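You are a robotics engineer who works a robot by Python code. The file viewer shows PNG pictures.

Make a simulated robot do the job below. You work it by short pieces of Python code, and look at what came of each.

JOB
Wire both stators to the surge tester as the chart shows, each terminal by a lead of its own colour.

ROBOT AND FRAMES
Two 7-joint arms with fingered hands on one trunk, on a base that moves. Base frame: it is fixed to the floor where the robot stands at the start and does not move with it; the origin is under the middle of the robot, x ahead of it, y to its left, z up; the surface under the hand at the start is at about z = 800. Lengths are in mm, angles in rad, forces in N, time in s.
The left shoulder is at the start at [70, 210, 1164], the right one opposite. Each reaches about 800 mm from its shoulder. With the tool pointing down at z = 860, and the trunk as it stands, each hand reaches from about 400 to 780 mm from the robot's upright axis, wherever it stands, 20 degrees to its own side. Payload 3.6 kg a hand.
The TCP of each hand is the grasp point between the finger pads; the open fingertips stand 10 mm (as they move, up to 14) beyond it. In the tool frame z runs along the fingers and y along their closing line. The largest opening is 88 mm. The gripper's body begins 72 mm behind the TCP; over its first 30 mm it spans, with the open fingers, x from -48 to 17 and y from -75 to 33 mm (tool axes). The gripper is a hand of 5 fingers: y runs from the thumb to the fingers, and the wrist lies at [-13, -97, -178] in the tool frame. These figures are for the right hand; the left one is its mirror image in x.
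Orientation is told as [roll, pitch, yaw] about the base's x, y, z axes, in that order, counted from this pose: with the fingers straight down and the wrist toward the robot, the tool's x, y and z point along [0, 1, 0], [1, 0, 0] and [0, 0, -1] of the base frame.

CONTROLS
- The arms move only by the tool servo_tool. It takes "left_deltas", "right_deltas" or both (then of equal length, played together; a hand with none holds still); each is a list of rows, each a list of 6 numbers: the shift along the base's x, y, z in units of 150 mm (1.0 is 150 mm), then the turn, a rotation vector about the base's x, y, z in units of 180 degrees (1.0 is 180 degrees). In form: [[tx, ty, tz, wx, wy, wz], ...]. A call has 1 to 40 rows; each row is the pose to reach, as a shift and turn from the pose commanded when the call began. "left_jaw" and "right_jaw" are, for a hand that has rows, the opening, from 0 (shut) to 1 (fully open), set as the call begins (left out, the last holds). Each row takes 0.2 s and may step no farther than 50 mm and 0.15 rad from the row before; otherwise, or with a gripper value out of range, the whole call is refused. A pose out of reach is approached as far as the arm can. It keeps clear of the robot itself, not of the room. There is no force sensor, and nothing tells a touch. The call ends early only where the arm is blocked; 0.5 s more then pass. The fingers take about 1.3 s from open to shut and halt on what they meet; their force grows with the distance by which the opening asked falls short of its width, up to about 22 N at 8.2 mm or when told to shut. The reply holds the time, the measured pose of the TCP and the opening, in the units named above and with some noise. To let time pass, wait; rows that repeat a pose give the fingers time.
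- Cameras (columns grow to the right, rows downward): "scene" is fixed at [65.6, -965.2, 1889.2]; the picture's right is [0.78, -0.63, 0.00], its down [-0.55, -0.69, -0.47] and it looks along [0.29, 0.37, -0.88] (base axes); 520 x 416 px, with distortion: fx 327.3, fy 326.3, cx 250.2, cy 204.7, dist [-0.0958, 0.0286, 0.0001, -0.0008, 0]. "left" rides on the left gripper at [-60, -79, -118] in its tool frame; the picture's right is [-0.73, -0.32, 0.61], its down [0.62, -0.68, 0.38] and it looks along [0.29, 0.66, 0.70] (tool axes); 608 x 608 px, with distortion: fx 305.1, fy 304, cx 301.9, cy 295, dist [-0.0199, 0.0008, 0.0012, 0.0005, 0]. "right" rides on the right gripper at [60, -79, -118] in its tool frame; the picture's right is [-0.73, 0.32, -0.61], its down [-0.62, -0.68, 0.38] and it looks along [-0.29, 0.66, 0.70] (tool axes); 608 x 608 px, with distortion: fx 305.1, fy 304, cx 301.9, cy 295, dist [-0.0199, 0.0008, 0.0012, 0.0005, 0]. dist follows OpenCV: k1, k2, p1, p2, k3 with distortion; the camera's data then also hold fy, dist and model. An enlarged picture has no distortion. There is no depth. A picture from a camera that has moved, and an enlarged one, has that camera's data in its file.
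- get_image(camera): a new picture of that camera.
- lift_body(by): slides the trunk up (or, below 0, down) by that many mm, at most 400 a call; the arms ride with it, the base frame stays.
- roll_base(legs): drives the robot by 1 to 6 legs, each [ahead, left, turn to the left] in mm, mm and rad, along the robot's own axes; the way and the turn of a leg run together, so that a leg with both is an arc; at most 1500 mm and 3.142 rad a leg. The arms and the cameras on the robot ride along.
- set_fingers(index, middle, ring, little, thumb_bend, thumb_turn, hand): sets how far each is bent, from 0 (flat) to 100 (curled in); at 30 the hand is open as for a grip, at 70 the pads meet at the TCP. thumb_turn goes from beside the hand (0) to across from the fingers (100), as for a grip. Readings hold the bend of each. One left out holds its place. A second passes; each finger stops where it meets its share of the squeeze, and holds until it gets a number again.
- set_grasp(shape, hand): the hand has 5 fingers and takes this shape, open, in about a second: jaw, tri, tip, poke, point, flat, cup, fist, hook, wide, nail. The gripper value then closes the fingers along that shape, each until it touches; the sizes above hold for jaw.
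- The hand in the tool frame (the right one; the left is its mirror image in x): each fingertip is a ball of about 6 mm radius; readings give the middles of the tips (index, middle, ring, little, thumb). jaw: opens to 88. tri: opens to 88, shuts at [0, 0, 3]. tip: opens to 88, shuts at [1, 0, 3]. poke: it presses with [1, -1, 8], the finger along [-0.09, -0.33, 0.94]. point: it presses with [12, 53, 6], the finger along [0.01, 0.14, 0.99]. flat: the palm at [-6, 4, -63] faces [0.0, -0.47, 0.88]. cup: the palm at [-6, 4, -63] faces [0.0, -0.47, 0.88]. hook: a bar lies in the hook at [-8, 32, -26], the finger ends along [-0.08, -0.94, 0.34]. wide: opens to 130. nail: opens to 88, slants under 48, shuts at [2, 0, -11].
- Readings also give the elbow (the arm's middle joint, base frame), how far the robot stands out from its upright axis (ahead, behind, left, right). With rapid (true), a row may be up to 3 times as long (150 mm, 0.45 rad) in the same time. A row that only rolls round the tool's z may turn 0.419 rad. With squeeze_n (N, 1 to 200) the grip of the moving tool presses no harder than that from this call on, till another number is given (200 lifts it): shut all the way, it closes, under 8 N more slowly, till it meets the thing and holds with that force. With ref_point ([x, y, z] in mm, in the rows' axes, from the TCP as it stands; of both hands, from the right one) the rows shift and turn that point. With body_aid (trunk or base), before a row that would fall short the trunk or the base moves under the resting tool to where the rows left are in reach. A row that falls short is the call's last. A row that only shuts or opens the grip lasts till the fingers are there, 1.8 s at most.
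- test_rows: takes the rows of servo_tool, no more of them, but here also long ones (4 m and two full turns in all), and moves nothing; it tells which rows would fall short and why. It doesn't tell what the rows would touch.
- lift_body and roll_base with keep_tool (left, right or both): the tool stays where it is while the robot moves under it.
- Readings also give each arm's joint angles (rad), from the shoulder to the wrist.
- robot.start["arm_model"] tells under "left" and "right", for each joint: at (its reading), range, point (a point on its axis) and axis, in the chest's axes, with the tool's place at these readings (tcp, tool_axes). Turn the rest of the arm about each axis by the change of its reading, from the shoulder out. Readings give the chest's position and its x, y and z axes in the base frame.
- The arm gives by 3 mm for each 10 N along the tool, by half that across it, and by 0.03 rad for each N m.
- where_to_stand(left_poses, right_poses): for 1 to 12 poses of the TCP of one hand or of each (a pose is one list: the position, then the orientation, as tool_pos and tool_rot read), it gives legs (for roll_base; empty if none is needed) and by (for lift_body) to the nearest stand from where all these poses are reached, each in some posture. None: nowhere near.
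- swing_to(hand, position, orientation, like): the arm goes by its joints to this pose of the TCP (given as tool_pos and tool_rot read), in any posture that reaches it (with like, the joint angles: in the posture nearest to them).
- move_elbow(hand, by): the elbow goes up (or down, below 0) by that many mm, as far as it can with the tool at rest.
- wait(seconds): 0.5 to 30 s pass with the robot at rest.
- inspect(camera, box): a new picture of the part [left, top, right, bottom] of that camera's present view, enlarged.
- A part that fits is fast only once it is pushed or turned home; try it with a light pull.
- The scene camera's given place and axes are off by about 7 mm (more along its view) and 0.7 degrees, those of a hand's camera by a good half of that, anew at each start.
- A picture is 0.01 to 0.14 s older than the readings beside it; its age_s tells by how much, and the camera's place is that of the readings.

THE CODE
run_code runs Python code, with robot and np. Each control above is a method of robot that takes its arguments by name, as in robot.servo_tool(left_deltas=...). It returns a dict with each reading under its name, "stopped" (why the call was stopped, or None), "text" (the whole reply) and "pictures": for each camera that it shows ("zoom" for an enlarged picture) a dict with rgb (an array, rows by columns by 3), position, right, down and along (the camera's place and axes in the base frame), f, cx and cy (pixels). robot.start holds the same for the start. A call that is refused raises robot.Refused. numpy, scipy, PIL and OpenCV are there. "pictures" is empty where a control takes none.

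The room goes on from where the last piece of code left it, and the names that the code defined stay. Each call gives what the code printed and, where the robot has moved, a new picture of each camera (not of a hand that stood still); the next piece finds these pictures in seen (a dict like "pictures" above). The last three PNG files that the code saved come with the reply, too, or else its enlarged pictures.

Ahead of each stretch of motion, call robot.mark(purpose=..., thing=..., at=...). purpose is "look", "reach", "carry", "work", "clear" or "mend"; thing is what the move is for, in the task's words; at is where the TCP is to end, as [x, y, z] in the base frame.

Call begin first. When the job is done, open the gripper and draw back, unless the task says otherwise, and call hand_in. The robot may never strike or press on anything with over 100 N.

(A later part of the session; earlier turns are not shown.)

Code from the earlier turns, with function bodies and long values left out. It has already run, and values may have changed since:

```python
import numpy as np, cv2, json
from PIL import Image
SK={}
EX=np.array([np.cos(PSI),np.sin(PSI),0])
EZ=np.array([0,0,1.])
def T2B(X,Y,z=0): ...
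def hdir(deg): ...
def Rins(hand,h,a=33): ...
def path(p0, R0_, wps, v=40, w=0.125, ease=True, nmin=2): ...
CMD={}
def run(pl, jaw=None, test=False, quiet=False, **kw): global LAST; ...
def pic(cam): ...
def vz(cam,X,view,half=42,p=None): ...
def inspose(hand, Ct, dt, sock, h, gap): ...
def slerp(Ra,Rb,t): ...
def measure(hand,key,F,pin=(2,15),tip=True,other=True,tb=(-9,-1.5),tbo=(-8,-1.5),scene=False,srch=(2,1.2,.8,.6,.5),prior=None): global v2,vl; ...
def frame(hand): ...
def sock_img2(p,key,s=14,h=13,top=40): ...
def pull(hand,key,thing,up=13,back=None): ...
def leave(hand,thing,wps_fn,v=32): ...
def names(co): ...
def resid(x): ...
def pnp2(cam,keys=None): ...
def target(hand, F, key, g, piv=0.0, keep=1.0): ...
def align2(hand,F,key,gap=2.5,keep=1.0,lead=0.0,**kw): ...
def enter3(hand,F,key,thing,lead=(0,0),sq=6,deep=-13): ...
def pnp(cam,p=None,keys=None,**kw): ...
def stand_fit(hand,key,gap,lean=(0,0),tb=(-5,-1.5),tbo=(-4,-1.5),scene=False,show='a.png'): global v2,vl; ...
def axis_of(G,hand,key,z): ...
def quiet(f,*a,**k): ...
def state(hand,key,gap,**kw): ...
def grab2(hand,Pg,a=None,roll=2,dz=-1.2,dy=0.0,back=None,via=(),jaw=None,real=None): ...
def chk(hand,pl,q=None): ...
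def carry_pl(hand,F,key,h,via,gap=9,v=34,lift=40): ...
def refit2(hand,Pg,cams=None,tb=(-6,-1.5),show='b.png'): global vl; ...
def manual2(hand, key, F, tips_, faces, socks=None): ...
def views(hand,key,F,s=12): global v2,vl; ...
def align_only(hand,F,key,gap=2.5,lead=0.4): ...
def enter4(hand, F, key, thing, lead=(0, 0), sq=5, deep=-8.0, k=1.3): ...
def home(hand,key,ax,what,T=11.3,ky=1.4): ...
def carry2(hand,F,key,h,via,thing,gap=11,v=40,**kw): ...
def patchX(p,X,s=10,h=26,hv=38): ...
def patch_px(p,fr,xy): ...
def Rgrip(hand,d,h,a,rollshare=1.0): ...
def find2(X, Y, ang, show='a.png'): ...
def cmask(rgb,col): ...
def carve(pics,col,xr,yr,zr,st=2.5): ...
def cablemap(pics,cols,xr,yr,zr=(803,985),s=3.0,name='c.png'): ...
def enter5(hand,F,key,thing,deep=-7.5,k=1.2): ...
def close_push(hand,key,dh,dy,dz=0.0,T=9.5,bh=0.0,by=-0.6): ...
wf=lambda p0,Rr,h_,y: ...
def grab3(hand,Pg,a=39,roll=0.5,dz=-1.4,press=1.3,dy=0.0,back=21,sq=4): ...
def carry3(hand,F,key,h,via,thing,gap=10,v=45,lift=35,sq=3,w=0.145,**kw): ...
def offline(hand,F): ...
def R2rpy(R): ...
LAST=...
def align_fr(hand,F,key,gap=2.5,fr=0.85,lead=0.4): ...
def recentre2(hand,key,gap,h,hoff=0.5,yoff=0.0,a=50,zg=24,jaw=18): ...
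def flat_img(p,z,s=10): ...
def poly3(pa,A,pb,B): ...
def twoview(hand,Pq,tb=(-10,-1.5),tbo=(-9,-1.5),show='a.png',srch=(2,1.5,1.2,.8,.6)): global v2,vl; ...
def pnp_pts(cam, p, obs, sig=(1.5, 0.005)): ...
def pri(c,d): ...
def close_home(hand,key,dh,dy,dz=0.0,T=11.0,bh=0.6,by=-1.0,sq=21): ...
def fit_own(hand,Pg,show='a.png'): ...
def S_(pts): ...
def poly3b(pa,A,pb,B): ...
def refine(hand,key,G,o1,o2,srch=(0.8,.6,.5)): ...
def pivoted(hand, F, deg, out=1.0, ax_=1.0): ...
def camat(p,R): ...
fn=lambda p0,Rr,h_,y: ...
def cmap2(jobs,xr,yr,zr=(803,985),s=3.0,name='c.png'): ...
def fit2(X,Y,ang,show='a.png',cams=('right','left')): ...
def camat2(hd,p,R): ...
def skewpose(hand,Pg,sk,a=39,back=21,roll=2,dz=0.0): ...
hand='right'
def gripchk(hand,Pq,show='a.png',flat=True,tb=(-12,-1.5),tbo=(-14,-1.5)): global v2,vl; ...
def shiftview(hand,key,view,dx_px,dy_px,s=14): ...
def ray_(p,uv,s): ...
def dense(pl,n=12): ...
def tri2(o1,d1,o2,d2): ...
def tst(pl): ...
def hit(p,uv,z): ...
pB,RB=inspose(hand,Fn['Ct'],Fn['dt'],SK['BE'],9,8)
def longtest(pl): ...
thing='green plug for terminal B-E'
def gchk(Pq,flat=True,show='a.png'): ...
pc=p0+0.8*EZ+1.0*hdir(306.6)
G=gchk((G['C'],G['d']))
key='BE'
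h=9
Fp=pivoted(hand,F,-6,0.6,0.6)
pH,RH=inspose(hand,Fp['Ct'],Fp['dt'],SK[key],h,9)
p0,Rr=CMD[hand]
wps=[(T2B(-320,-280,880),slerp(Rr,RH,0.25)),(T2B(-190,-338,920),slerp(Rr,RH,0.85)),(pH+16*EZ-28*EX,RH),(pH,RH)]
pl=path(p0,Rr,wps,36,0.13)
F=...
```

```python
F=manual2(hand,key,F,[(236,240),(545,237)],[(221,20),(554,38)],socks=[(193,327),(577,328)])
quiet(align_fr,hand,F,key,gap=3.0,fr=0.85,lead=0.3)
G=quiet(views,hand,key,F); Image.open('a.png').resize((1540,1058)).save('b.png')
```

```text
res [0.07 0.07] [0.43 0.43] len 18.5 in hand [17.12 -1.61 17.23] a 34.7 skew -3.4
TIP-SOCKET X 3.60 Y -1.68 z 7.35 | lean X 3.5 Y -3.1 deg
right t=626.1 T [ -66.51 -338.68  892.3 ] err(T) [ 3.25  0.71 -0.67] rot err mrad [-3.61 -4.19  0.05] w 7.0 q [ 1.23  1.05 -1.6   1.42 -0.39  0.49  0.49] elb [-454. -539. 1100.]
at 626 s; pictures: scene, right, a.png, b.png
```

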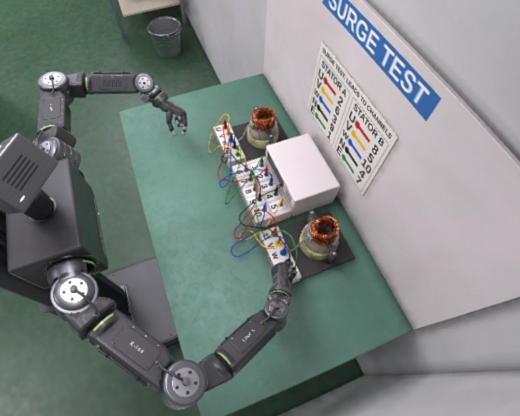

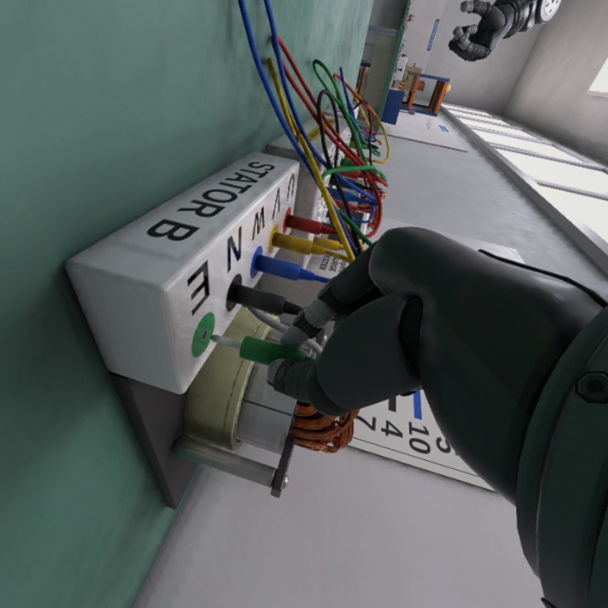

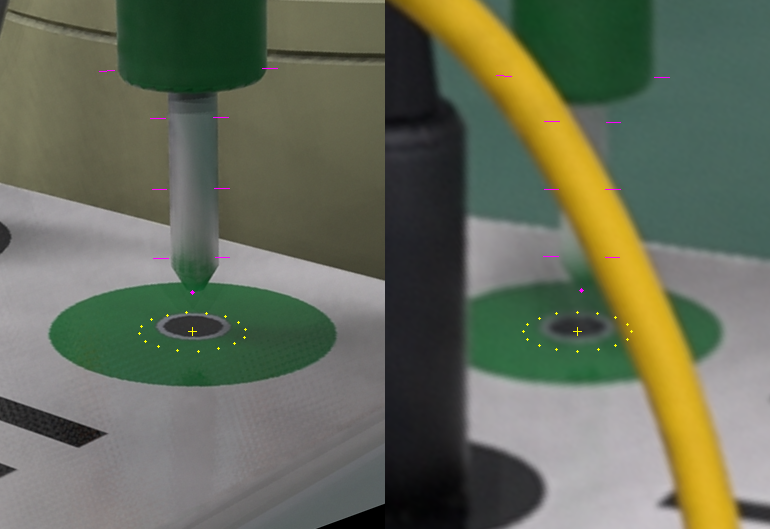

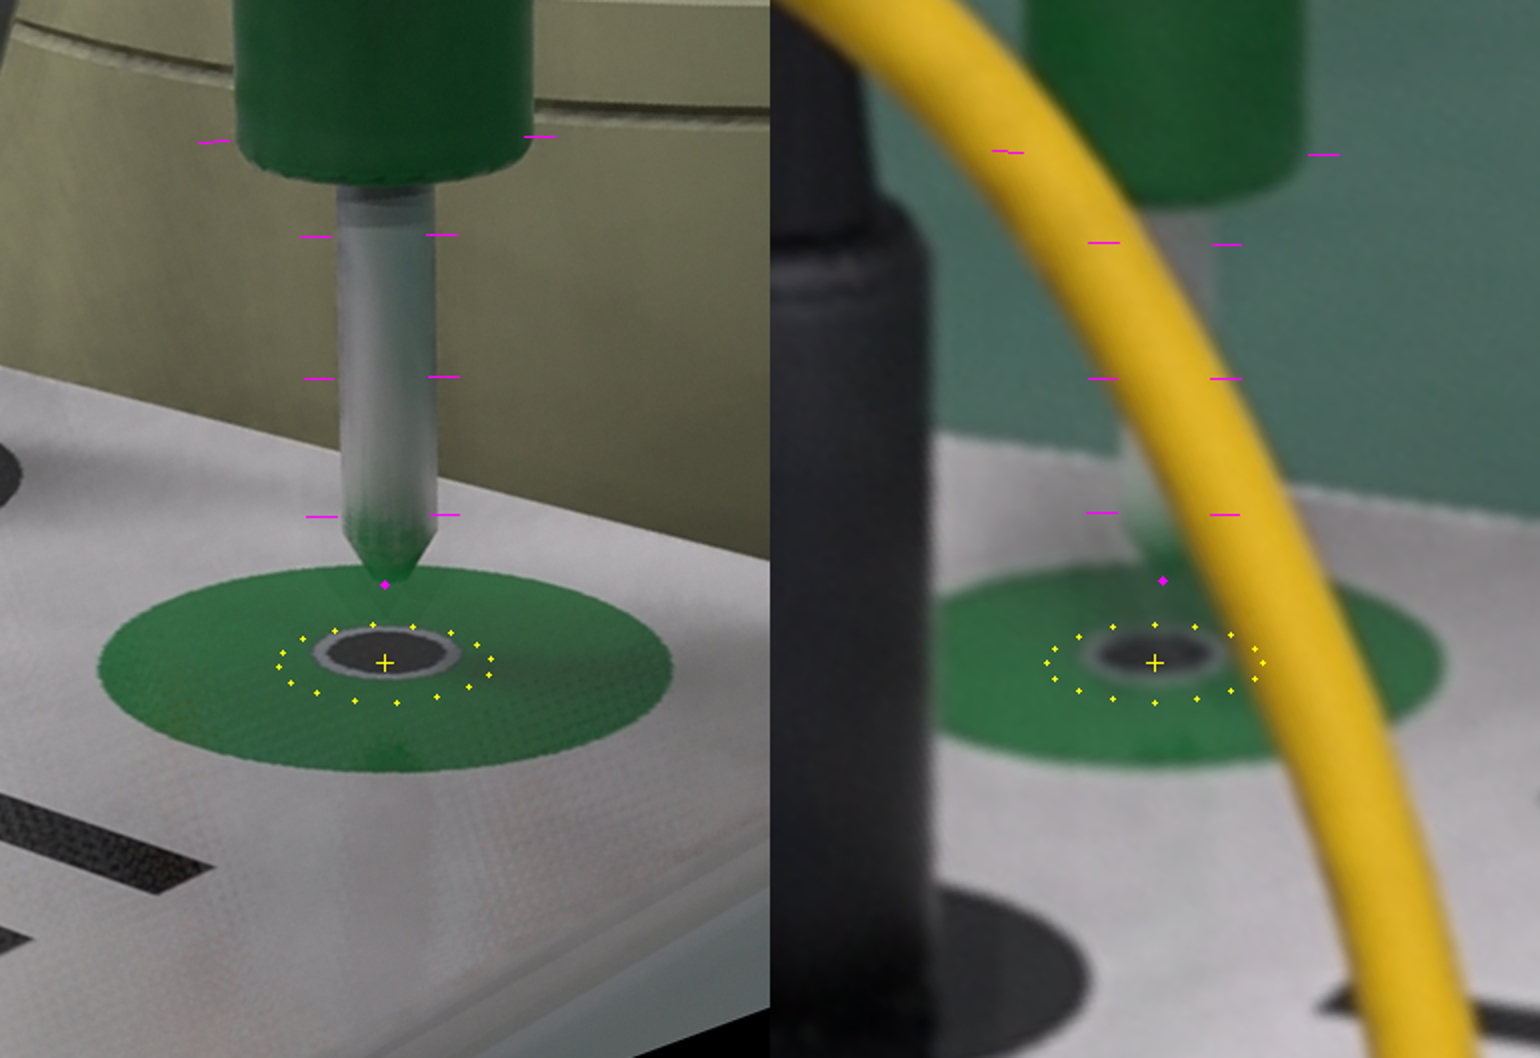

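```python
F=manual2(hand,key,G,[(195,291),(584,290)],[(192,71),(583,80)],socks=[(193,327),(577,328)])
quiet(enter5,hand,F,key,'green plug in terminal B-E',deep=-8.2,k=1.2)
r_=quiet(state,hand,key,12)
```

```text
res [0.09 0.09] [0.11 0.11] len 18.7 in hand [17.04 -1.78 17.22] a 34.1 skew -3.7
TIP-SOCKET X -0.39 Y -0.47 z 3.73 | lean X 0.1 Y -0.9 deg
right t=627.4 T [ -65.54 -336.16  880.8 ] err(T) [ 3.68  3.32 -0.24] rot err mrad [-2.56 -4.48 -0.09] w 7.0 q [ 1.18  1.04 -1.56  1.39 -0.36  0.5   0.45] elb [-454. -534. 1091.] 
pinch rel socket h -2.7 y 2.2 z 32.7 gap [4.45 4.65 4.8  7.7  7.45 7.15] [2.2, 9.1, 4.3] [-1.0, -10.7, 2.2]
gap 12.4, top leans h 1.2 y 3.5 deg [{'b': (22, 22, 0.01), 'p': (16, 16, 0.02), 'f': (8, 8, 0.0)}, {'b': (16, 22, -0.01), 'p': (9, 13, -0.01), 'f': (3, 7, 0.13)}]
axis at the pinch h 0.7 y 2.1
at 627 s; pictures: scene, right, a.png
```

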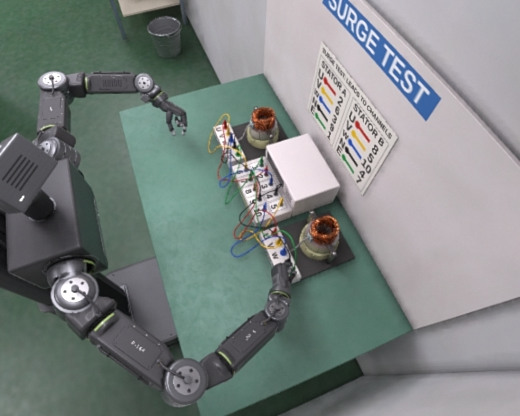

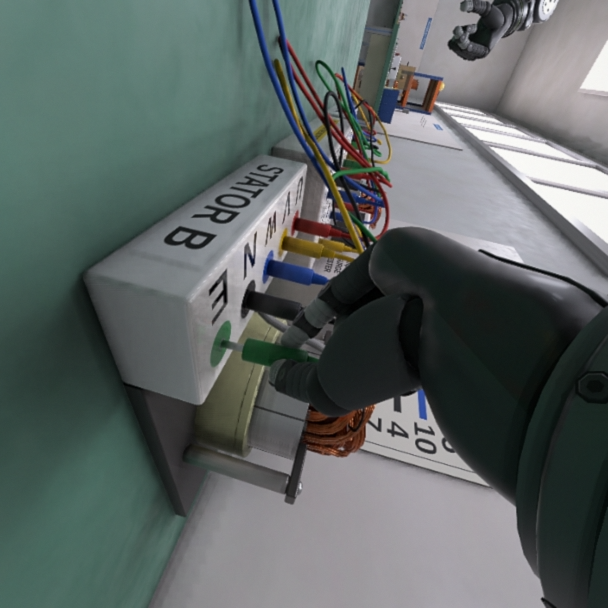

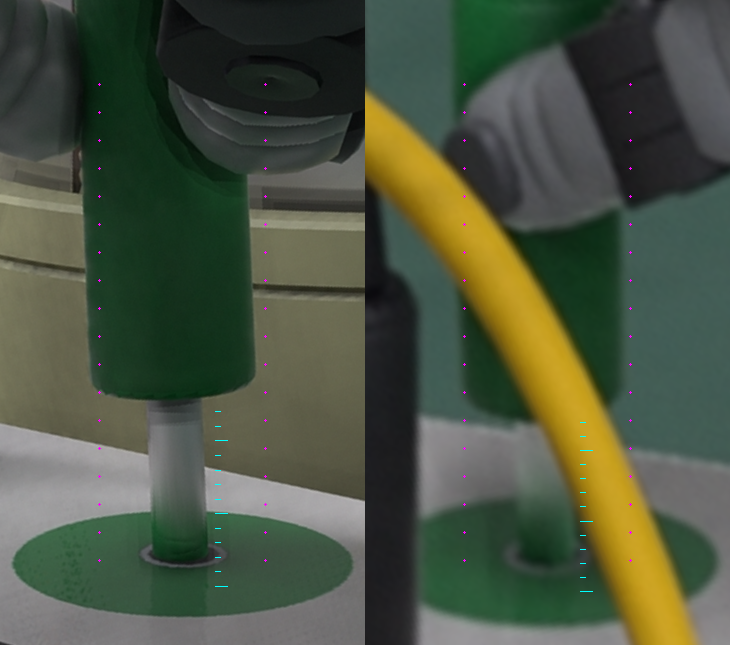

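```python
quiet(recentre2,hand,key,12.4,9,hoff=0.8,yoff=0.8,a=45,zg=24.5,jaw=16)
r_=quiet(state,hand,key,12)
```

```text
right t=629.6 T [ -63.29 -338.9   884.6 ] err(T) [ 1.85  1.26 -0.97] rot err mrad [-4.45 -1.99  2.07] w 16.0 q [ 1.47  0.97 -1.87  1.34 -0.49  0.57  0.77] elb [-428. -522. 1130.] 
pinch rel socket h -0.1 y -0.5 z 35.8 gap [7.7 2.6 2.9 2.7 1.4 7.7] [0.4, 14.1, 4.5] [-0.3, -14.2, 2.7]
gap 12.1, top leans h 1.4 y 1.5 deg [{'b': (28, 28, -0.01), 'p': (14, 16, -0.01), 'f': (8, 8, -0.01)}, {'b': (19, 28, -0.05), 'p': (8, 13, -0.09), 'f': (4, 6, 0.17)}]
axis at the pinch h 1.0 y 1.0
at 630 s; pictures: scene, right, a.png
```

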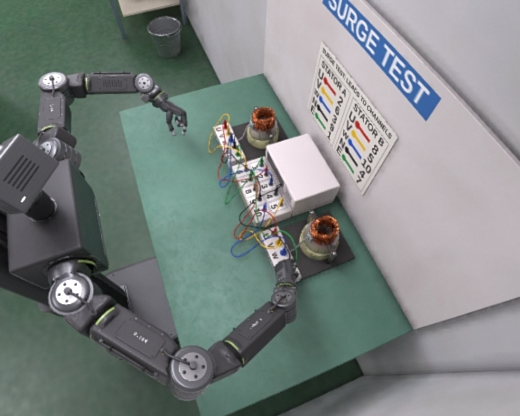

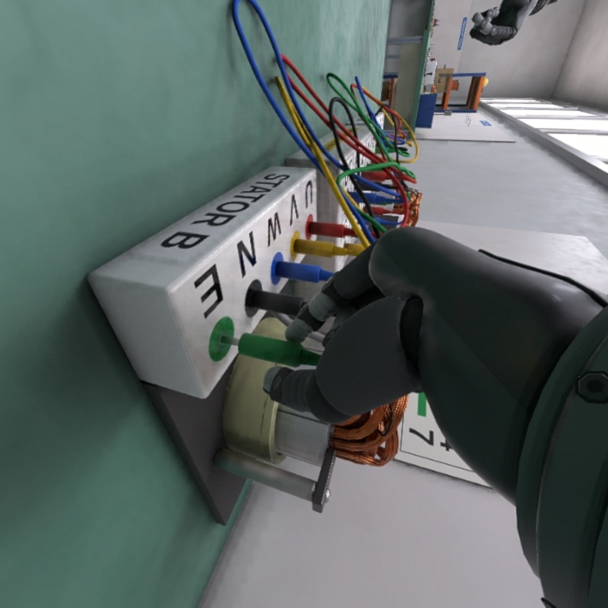

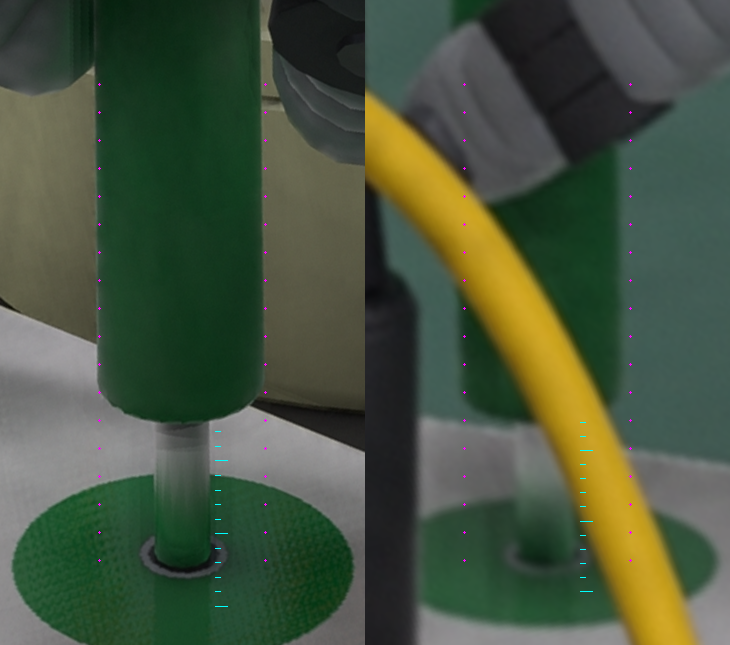

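```python
r_=close_push(hand,key,1.5,0.6,0,T=11.5,bh=0.1,by=-0.7)
```

```text
right t=631.3 T [ -63.17 -336.97  876.6 ] err(T) [0.37 3.03 2.53] rot err mrad [-4.76 -3.97  4.08] w 7.1 q [ 1.44  0.96 -1.85  1.32 -0.48  0.57  0.74] elb [-423. -520. 1124.] 
pinch rel socket h 1.0 y 1.2 z 27.4 gap [6.55 6.35 6.4  6.1  6.15 6.15] [1.3, 6.4, 3.0] [-2.8, -10.2, 3.2]
gap 5.9, top leans h 2.0 y -0.1 deg [{'b': (22, 22, -0.02), 'f': (8, 8, -0.0)}, {'b': (14, 22, -0.16), 'f': (6, 7, 0.01)}]
axis at the pinch h 1.1 y -0.1
at 631 s; pictures: scene, right, a.png
```

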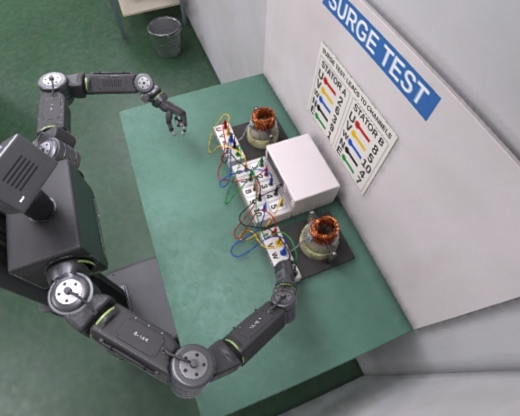

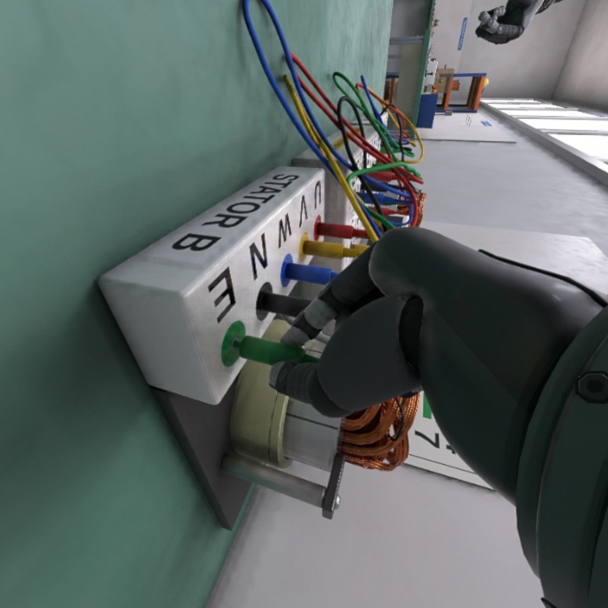

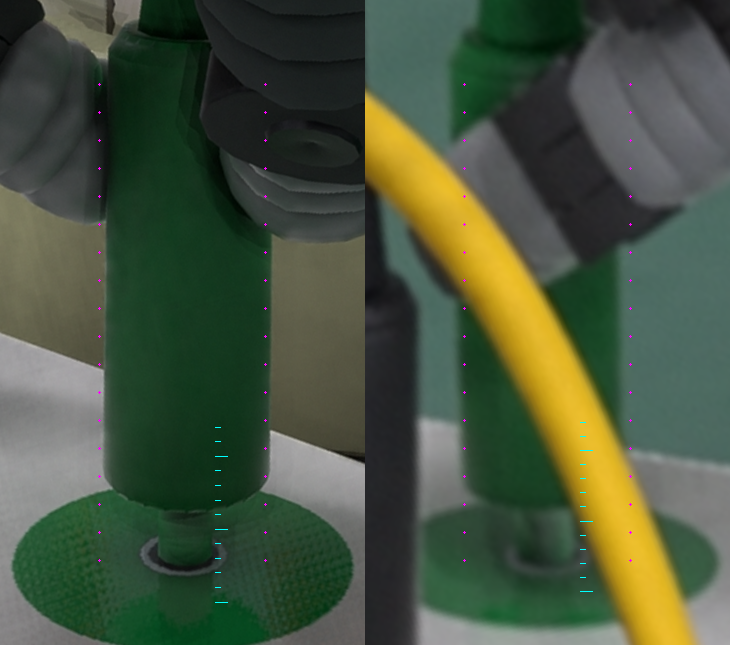

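```python
p0,Rr=CMD[hand]; h_,y=frame(hand)
quiet(run,{hand:[(p0,Rr)]+[(p0+f*(-11*EZ-0.6*y+0.2*h_),Rr) for f in (.34,.69,1)]},jaw={hand:0},squeeze_n=21)
r_=quiet(state,hand,key,1)
```

```text
right t=632.5 T [ -62.54 -336.98  867.6 ] err(T) [0.71 3.59 4.53] rot err mrad [ 0.86 -6.87  3.06] w 4.8 q [ 1.4   0.95 -1.83  1.29 -0.46  0.57  0.71] elb [-420. -517. 1116.] 
pinch rel socket h 0.8 y 1.3 z 19.5 gap [ 1.9  -0.    0.25  0.65  0.6   0.65] [1.3, 6.4, 3.0] [-4.5, -10.1, 1.9]
gap 0.1, top leans h 2.5 y 0.1 deg [{'b': (17, 18, -0.03), 'f': (3, 8, -0.18)}, {'b': (8, 18, -0.01), 'f': (6, 7, 0.01)}]
axis at the pinch h 1.1 y 0.0
at 632 s; pictures: scene, right, a.png
```

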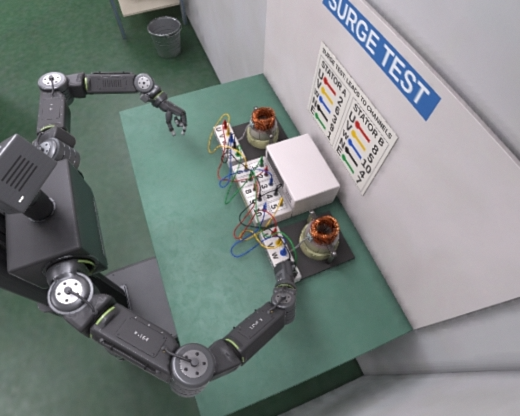

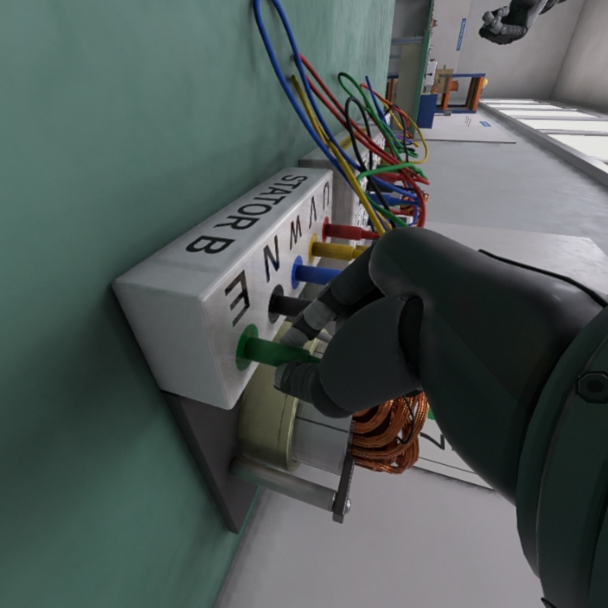

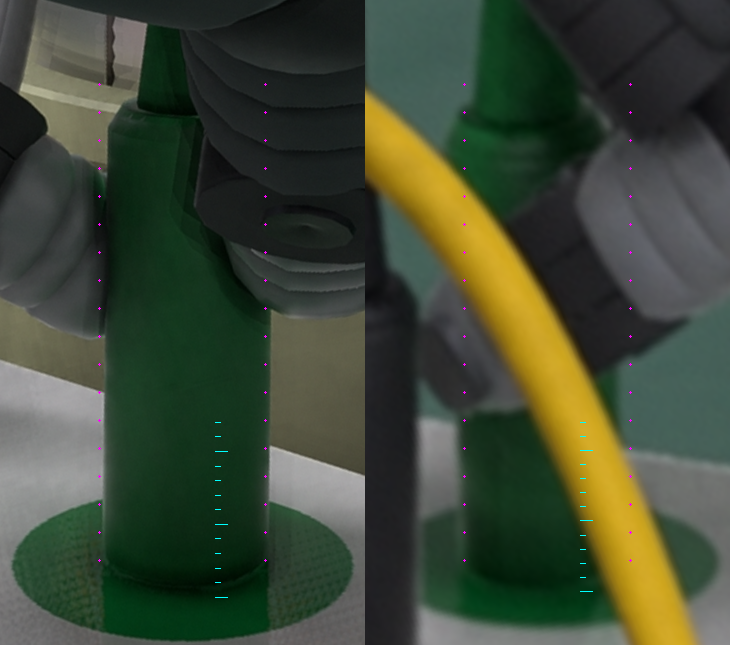

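```python
h_,y=frame(hand)
m=quiet(pull,hand,key,'green plug in terminal B-E',up=12,back=0.6*y)
```

```text
right t=633.6 T [ -62.61 -337.42  871.9 ] err(T) [ 0.73  2.55 -3.17] rot err mrad [-1.86  1.65  6.07] w 2.8 q [ 1.43  0.96 -1.85  1.31 -0.48  0.57  0.74] elb [-425. -523. 1119.] 
pinch rel socket h 0.9 y 0.5 z 23.6 gap [1.15 0.2  0.15 0.6  0.55 0.55] [0.4, 7.3, 3.8] [-1.8, -11.0, 2.9]
at 634 s; pictures: scene, right, c.png
```

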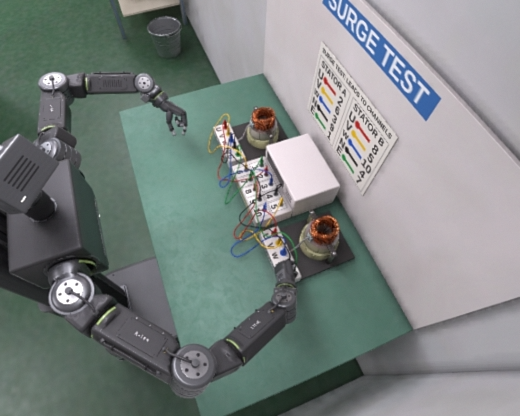

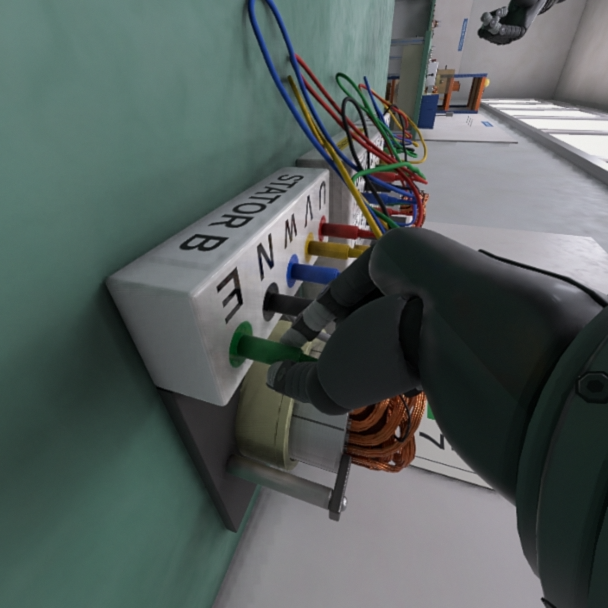

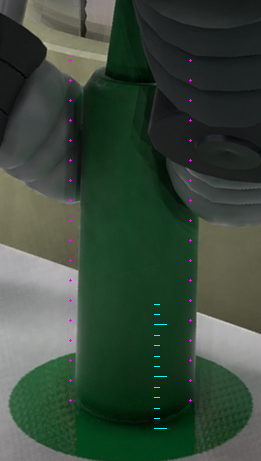

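```python
Rend=Rins(hand,9,50)
quiet(leave,hand,'green plug in terminal B-E',lambda p0,Rr,h_,y:[(p0-85*h_+40*EZ,slerp(Rr,Rend,0.4)),(T2B(-250,-370,970),Rend)],v=38)
z=robot.inspect(camera='scene',box=[195,100,335,295]); Image.fromarray(z['pictures']['zoom']['rgb']).save('a.png'); print(z['pictures']['zoom']['rgb'].shape)
tiles=[]
for box in ([195,105,285,177],[215,150,305,222],[220,205,320,285]):
    z=robot.inspect(camera='scene',box=box); tiles.append(np.array(Image.fromarray(z['pictures']['zoom']['rgb']).resize((900,720))))
Image.fromarray(tiles[0]).save('a.png'); Image.fromarray(tiles[1]).save('b.png'); Image.fromarray(tiles[2]).save('c.png')
```

```text
9 rows: every row is in reach
right t=636.6 T [-247.85 -368.69  967.1 ] err(T) [ 2.15  1.31 -2.9 ] rot err mrad [-4.85 -5.19  2.11] w 18.6 q [ 1.85  1.61 -2.    2.11 -1.02  0.71  1.34] elb [-604. -593. 1151.] 
(417, 520, 3)
at 637 s; pictures: scene, right, a.png, b.png, c.png
```

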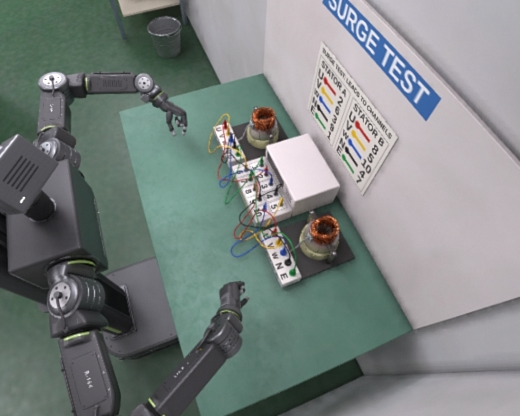

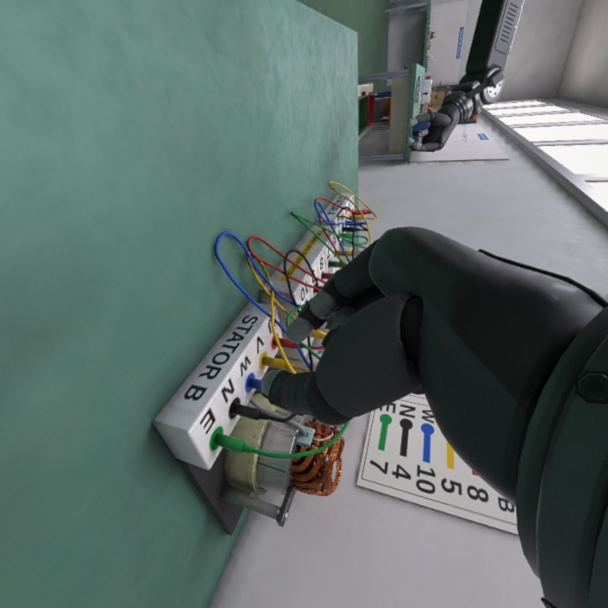

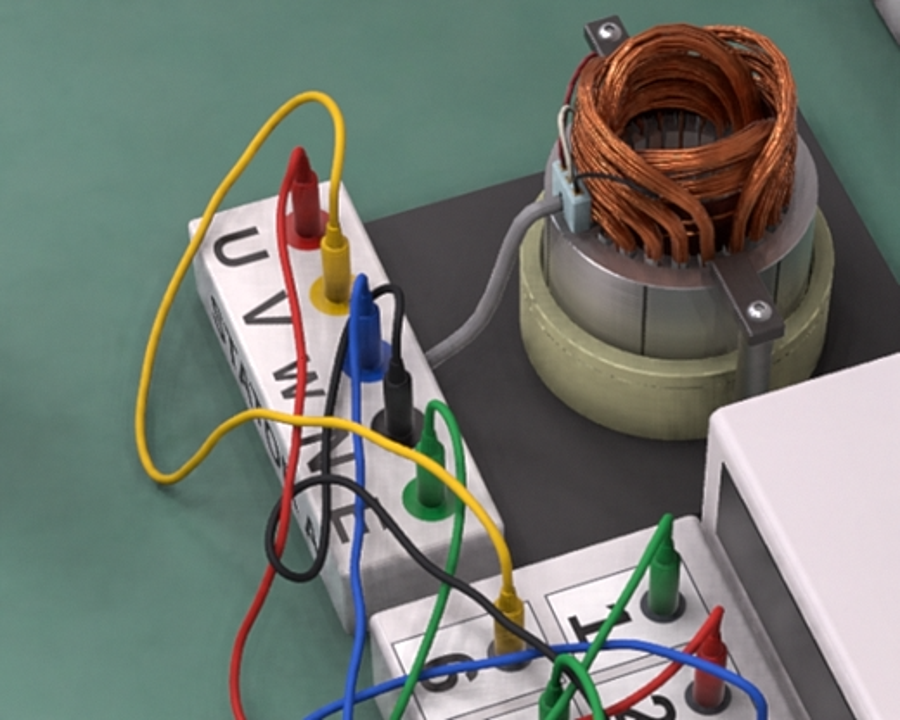

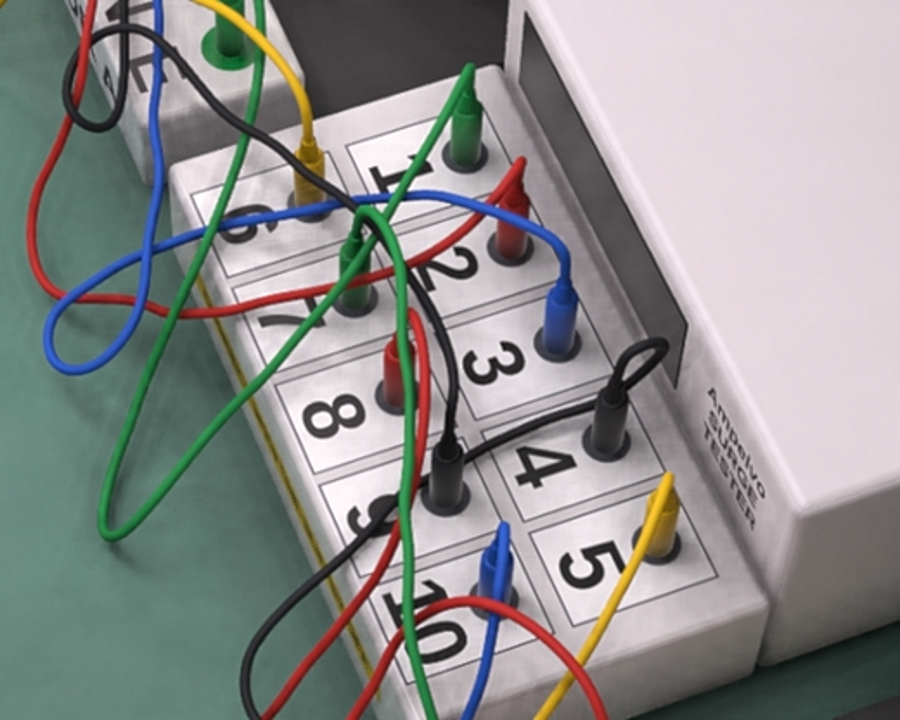

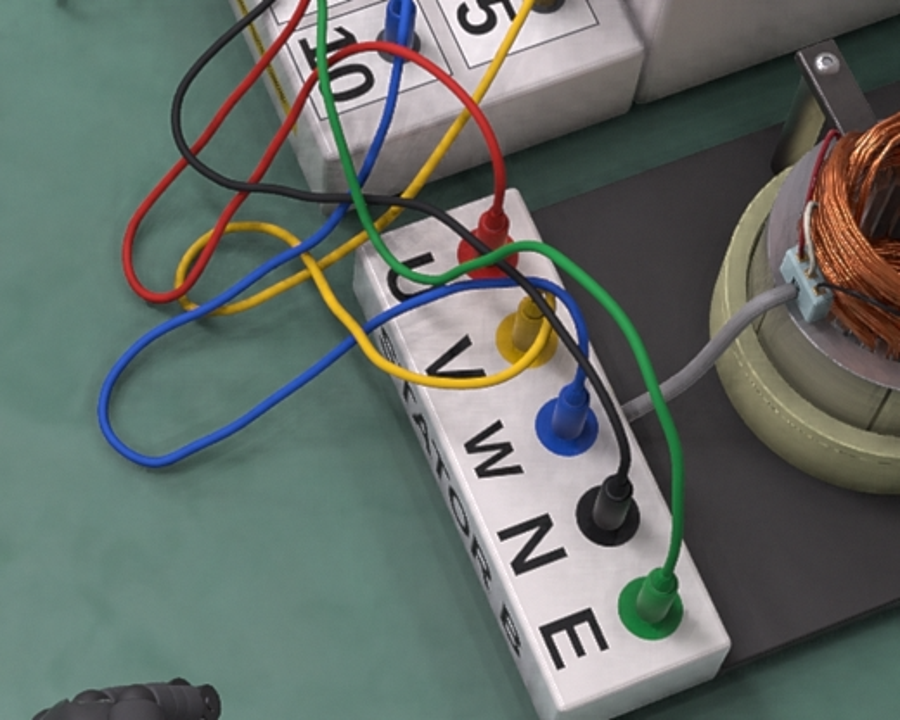

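```python
vl=quiet(pnp,'left'); v2=quiet(pnp,'right')
order=['AU','AV','AW','AN','AE','1','2','3','4','5','6','7','8','9','10','BU','BV','BW','BN','BE']
for cam,vw,nm in (('left',vl,'a.png'),('right',v2,'b.png')):
    p=pic(cam); T_=[]
    for k in order:
        try:
            im=sock_img2(vz(cam,SK[k]+17*EZ,vw,30,p=p),k,s=7).copy()
        except Exception as e:
            im=None
        T_.append(im)
    sh=[t.shape for t in T_ if t is not None][0]
    T_=[np.ascontiguousarray(t) if t is not None else np.zeros(sh,np.uint8) for t in T_]
    for t,k in zip(T_,order): cv2.putText(t,k,(4,22),0,0.7,(255,255,0),2)
    Image.fromarray(np.vstack([np.hstack(T_[:10]),np.hstack(T_[10:])])).save(nm)
z=robot.inspect(camera='scene',box=[295,35,415,200]); Image.fromarray(z['pictures']['zoom']['rgb']).resize((1040,834)).save('c.png')
```

```text
at 637 s; pictures: a.png, b.png, c.png
```

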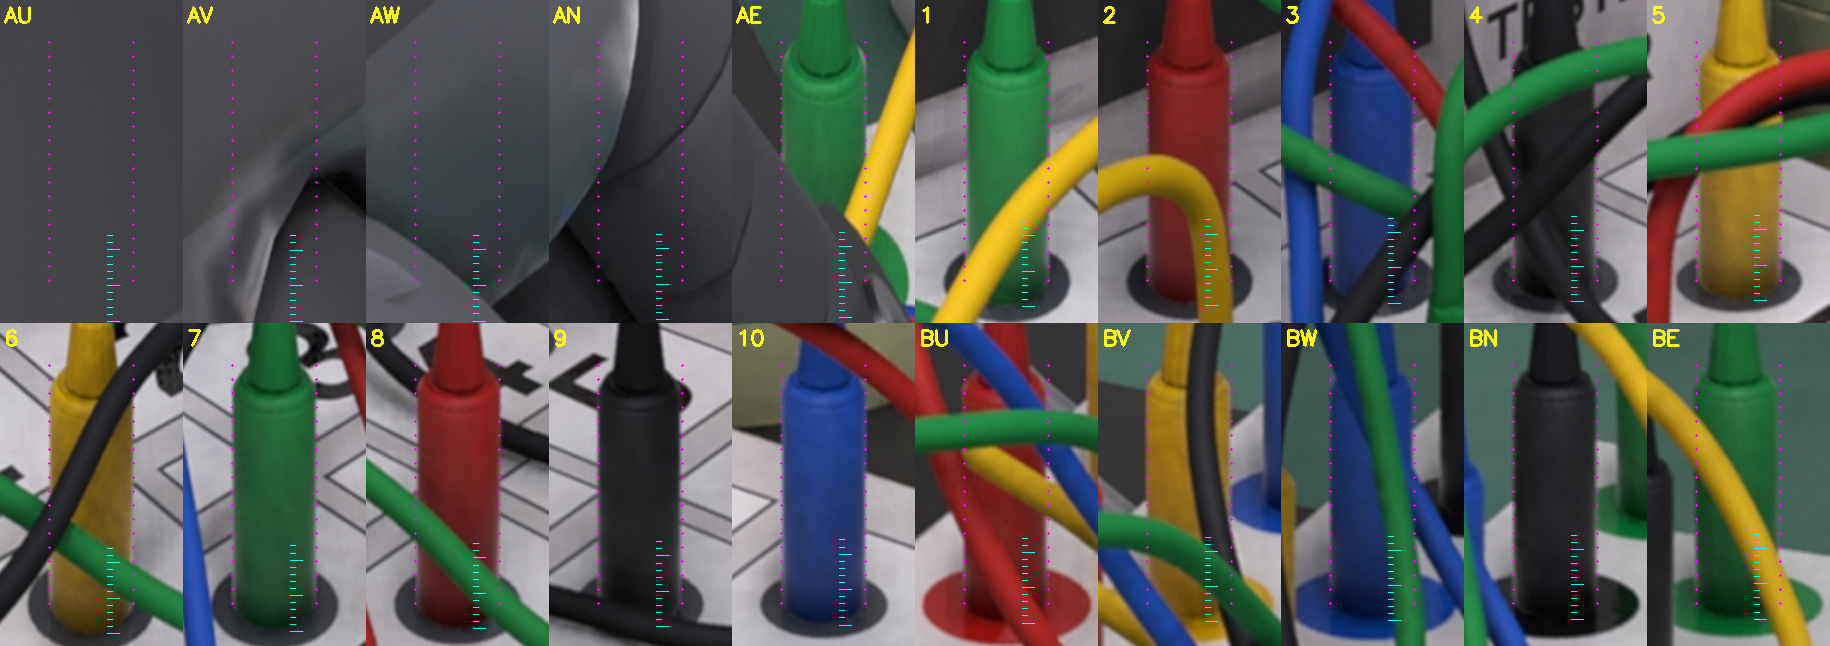

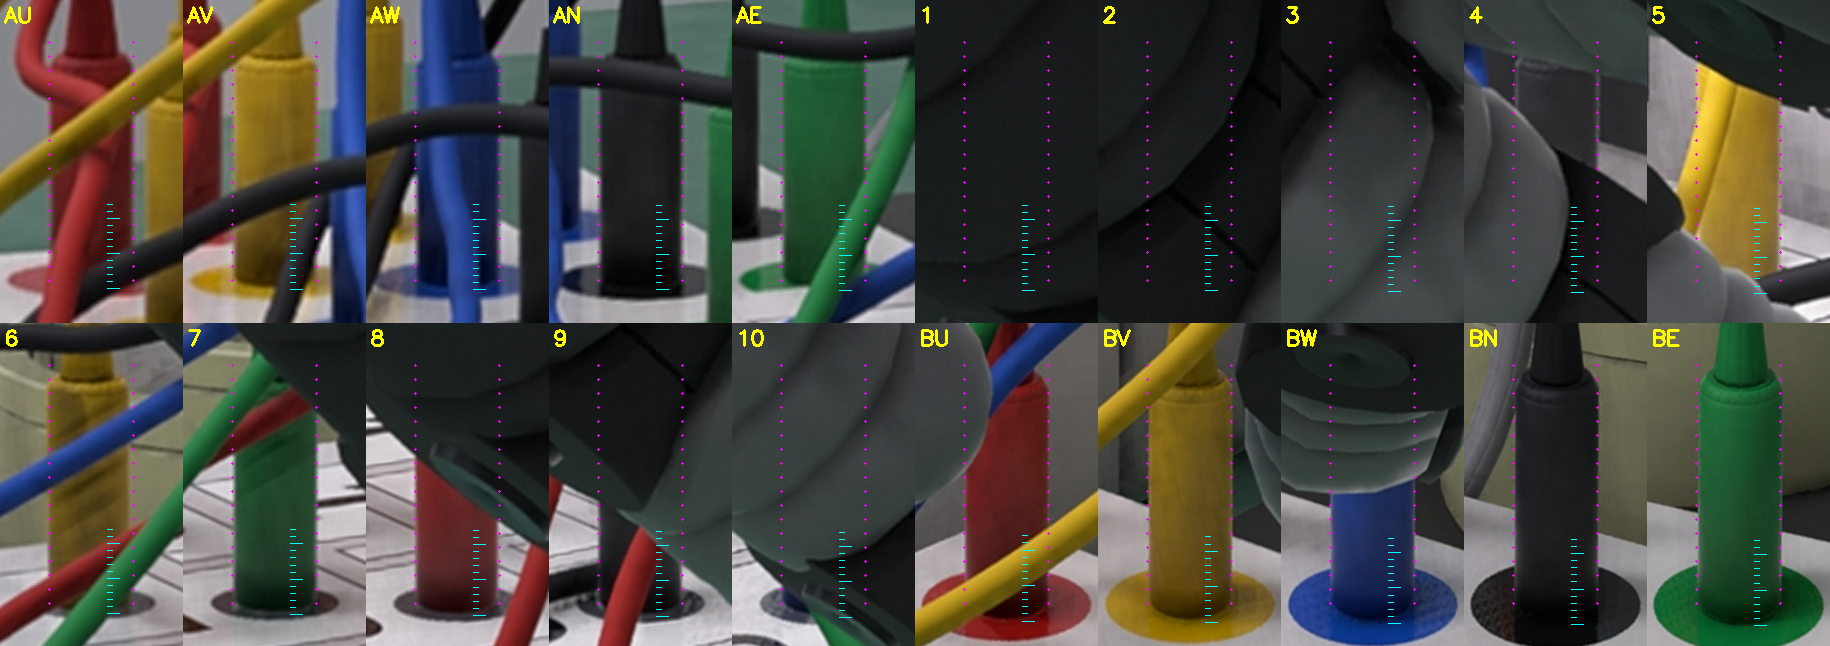

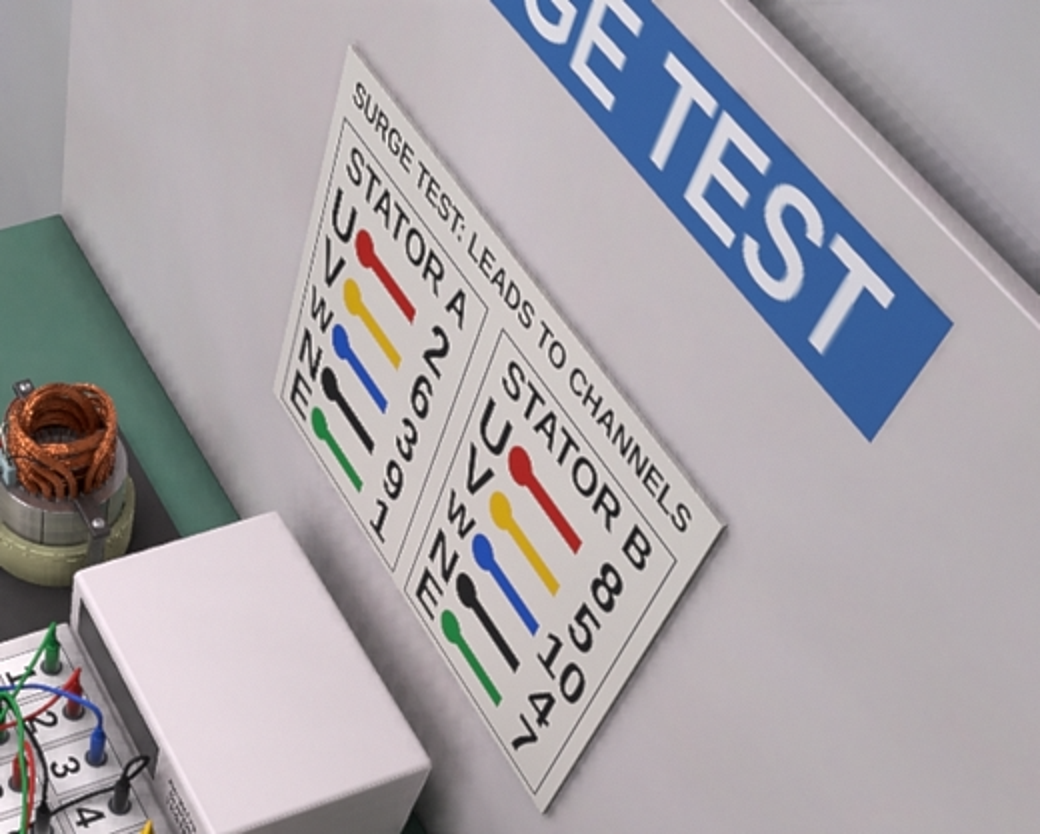

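Request:
hand_in()

```text
Handed in.
```

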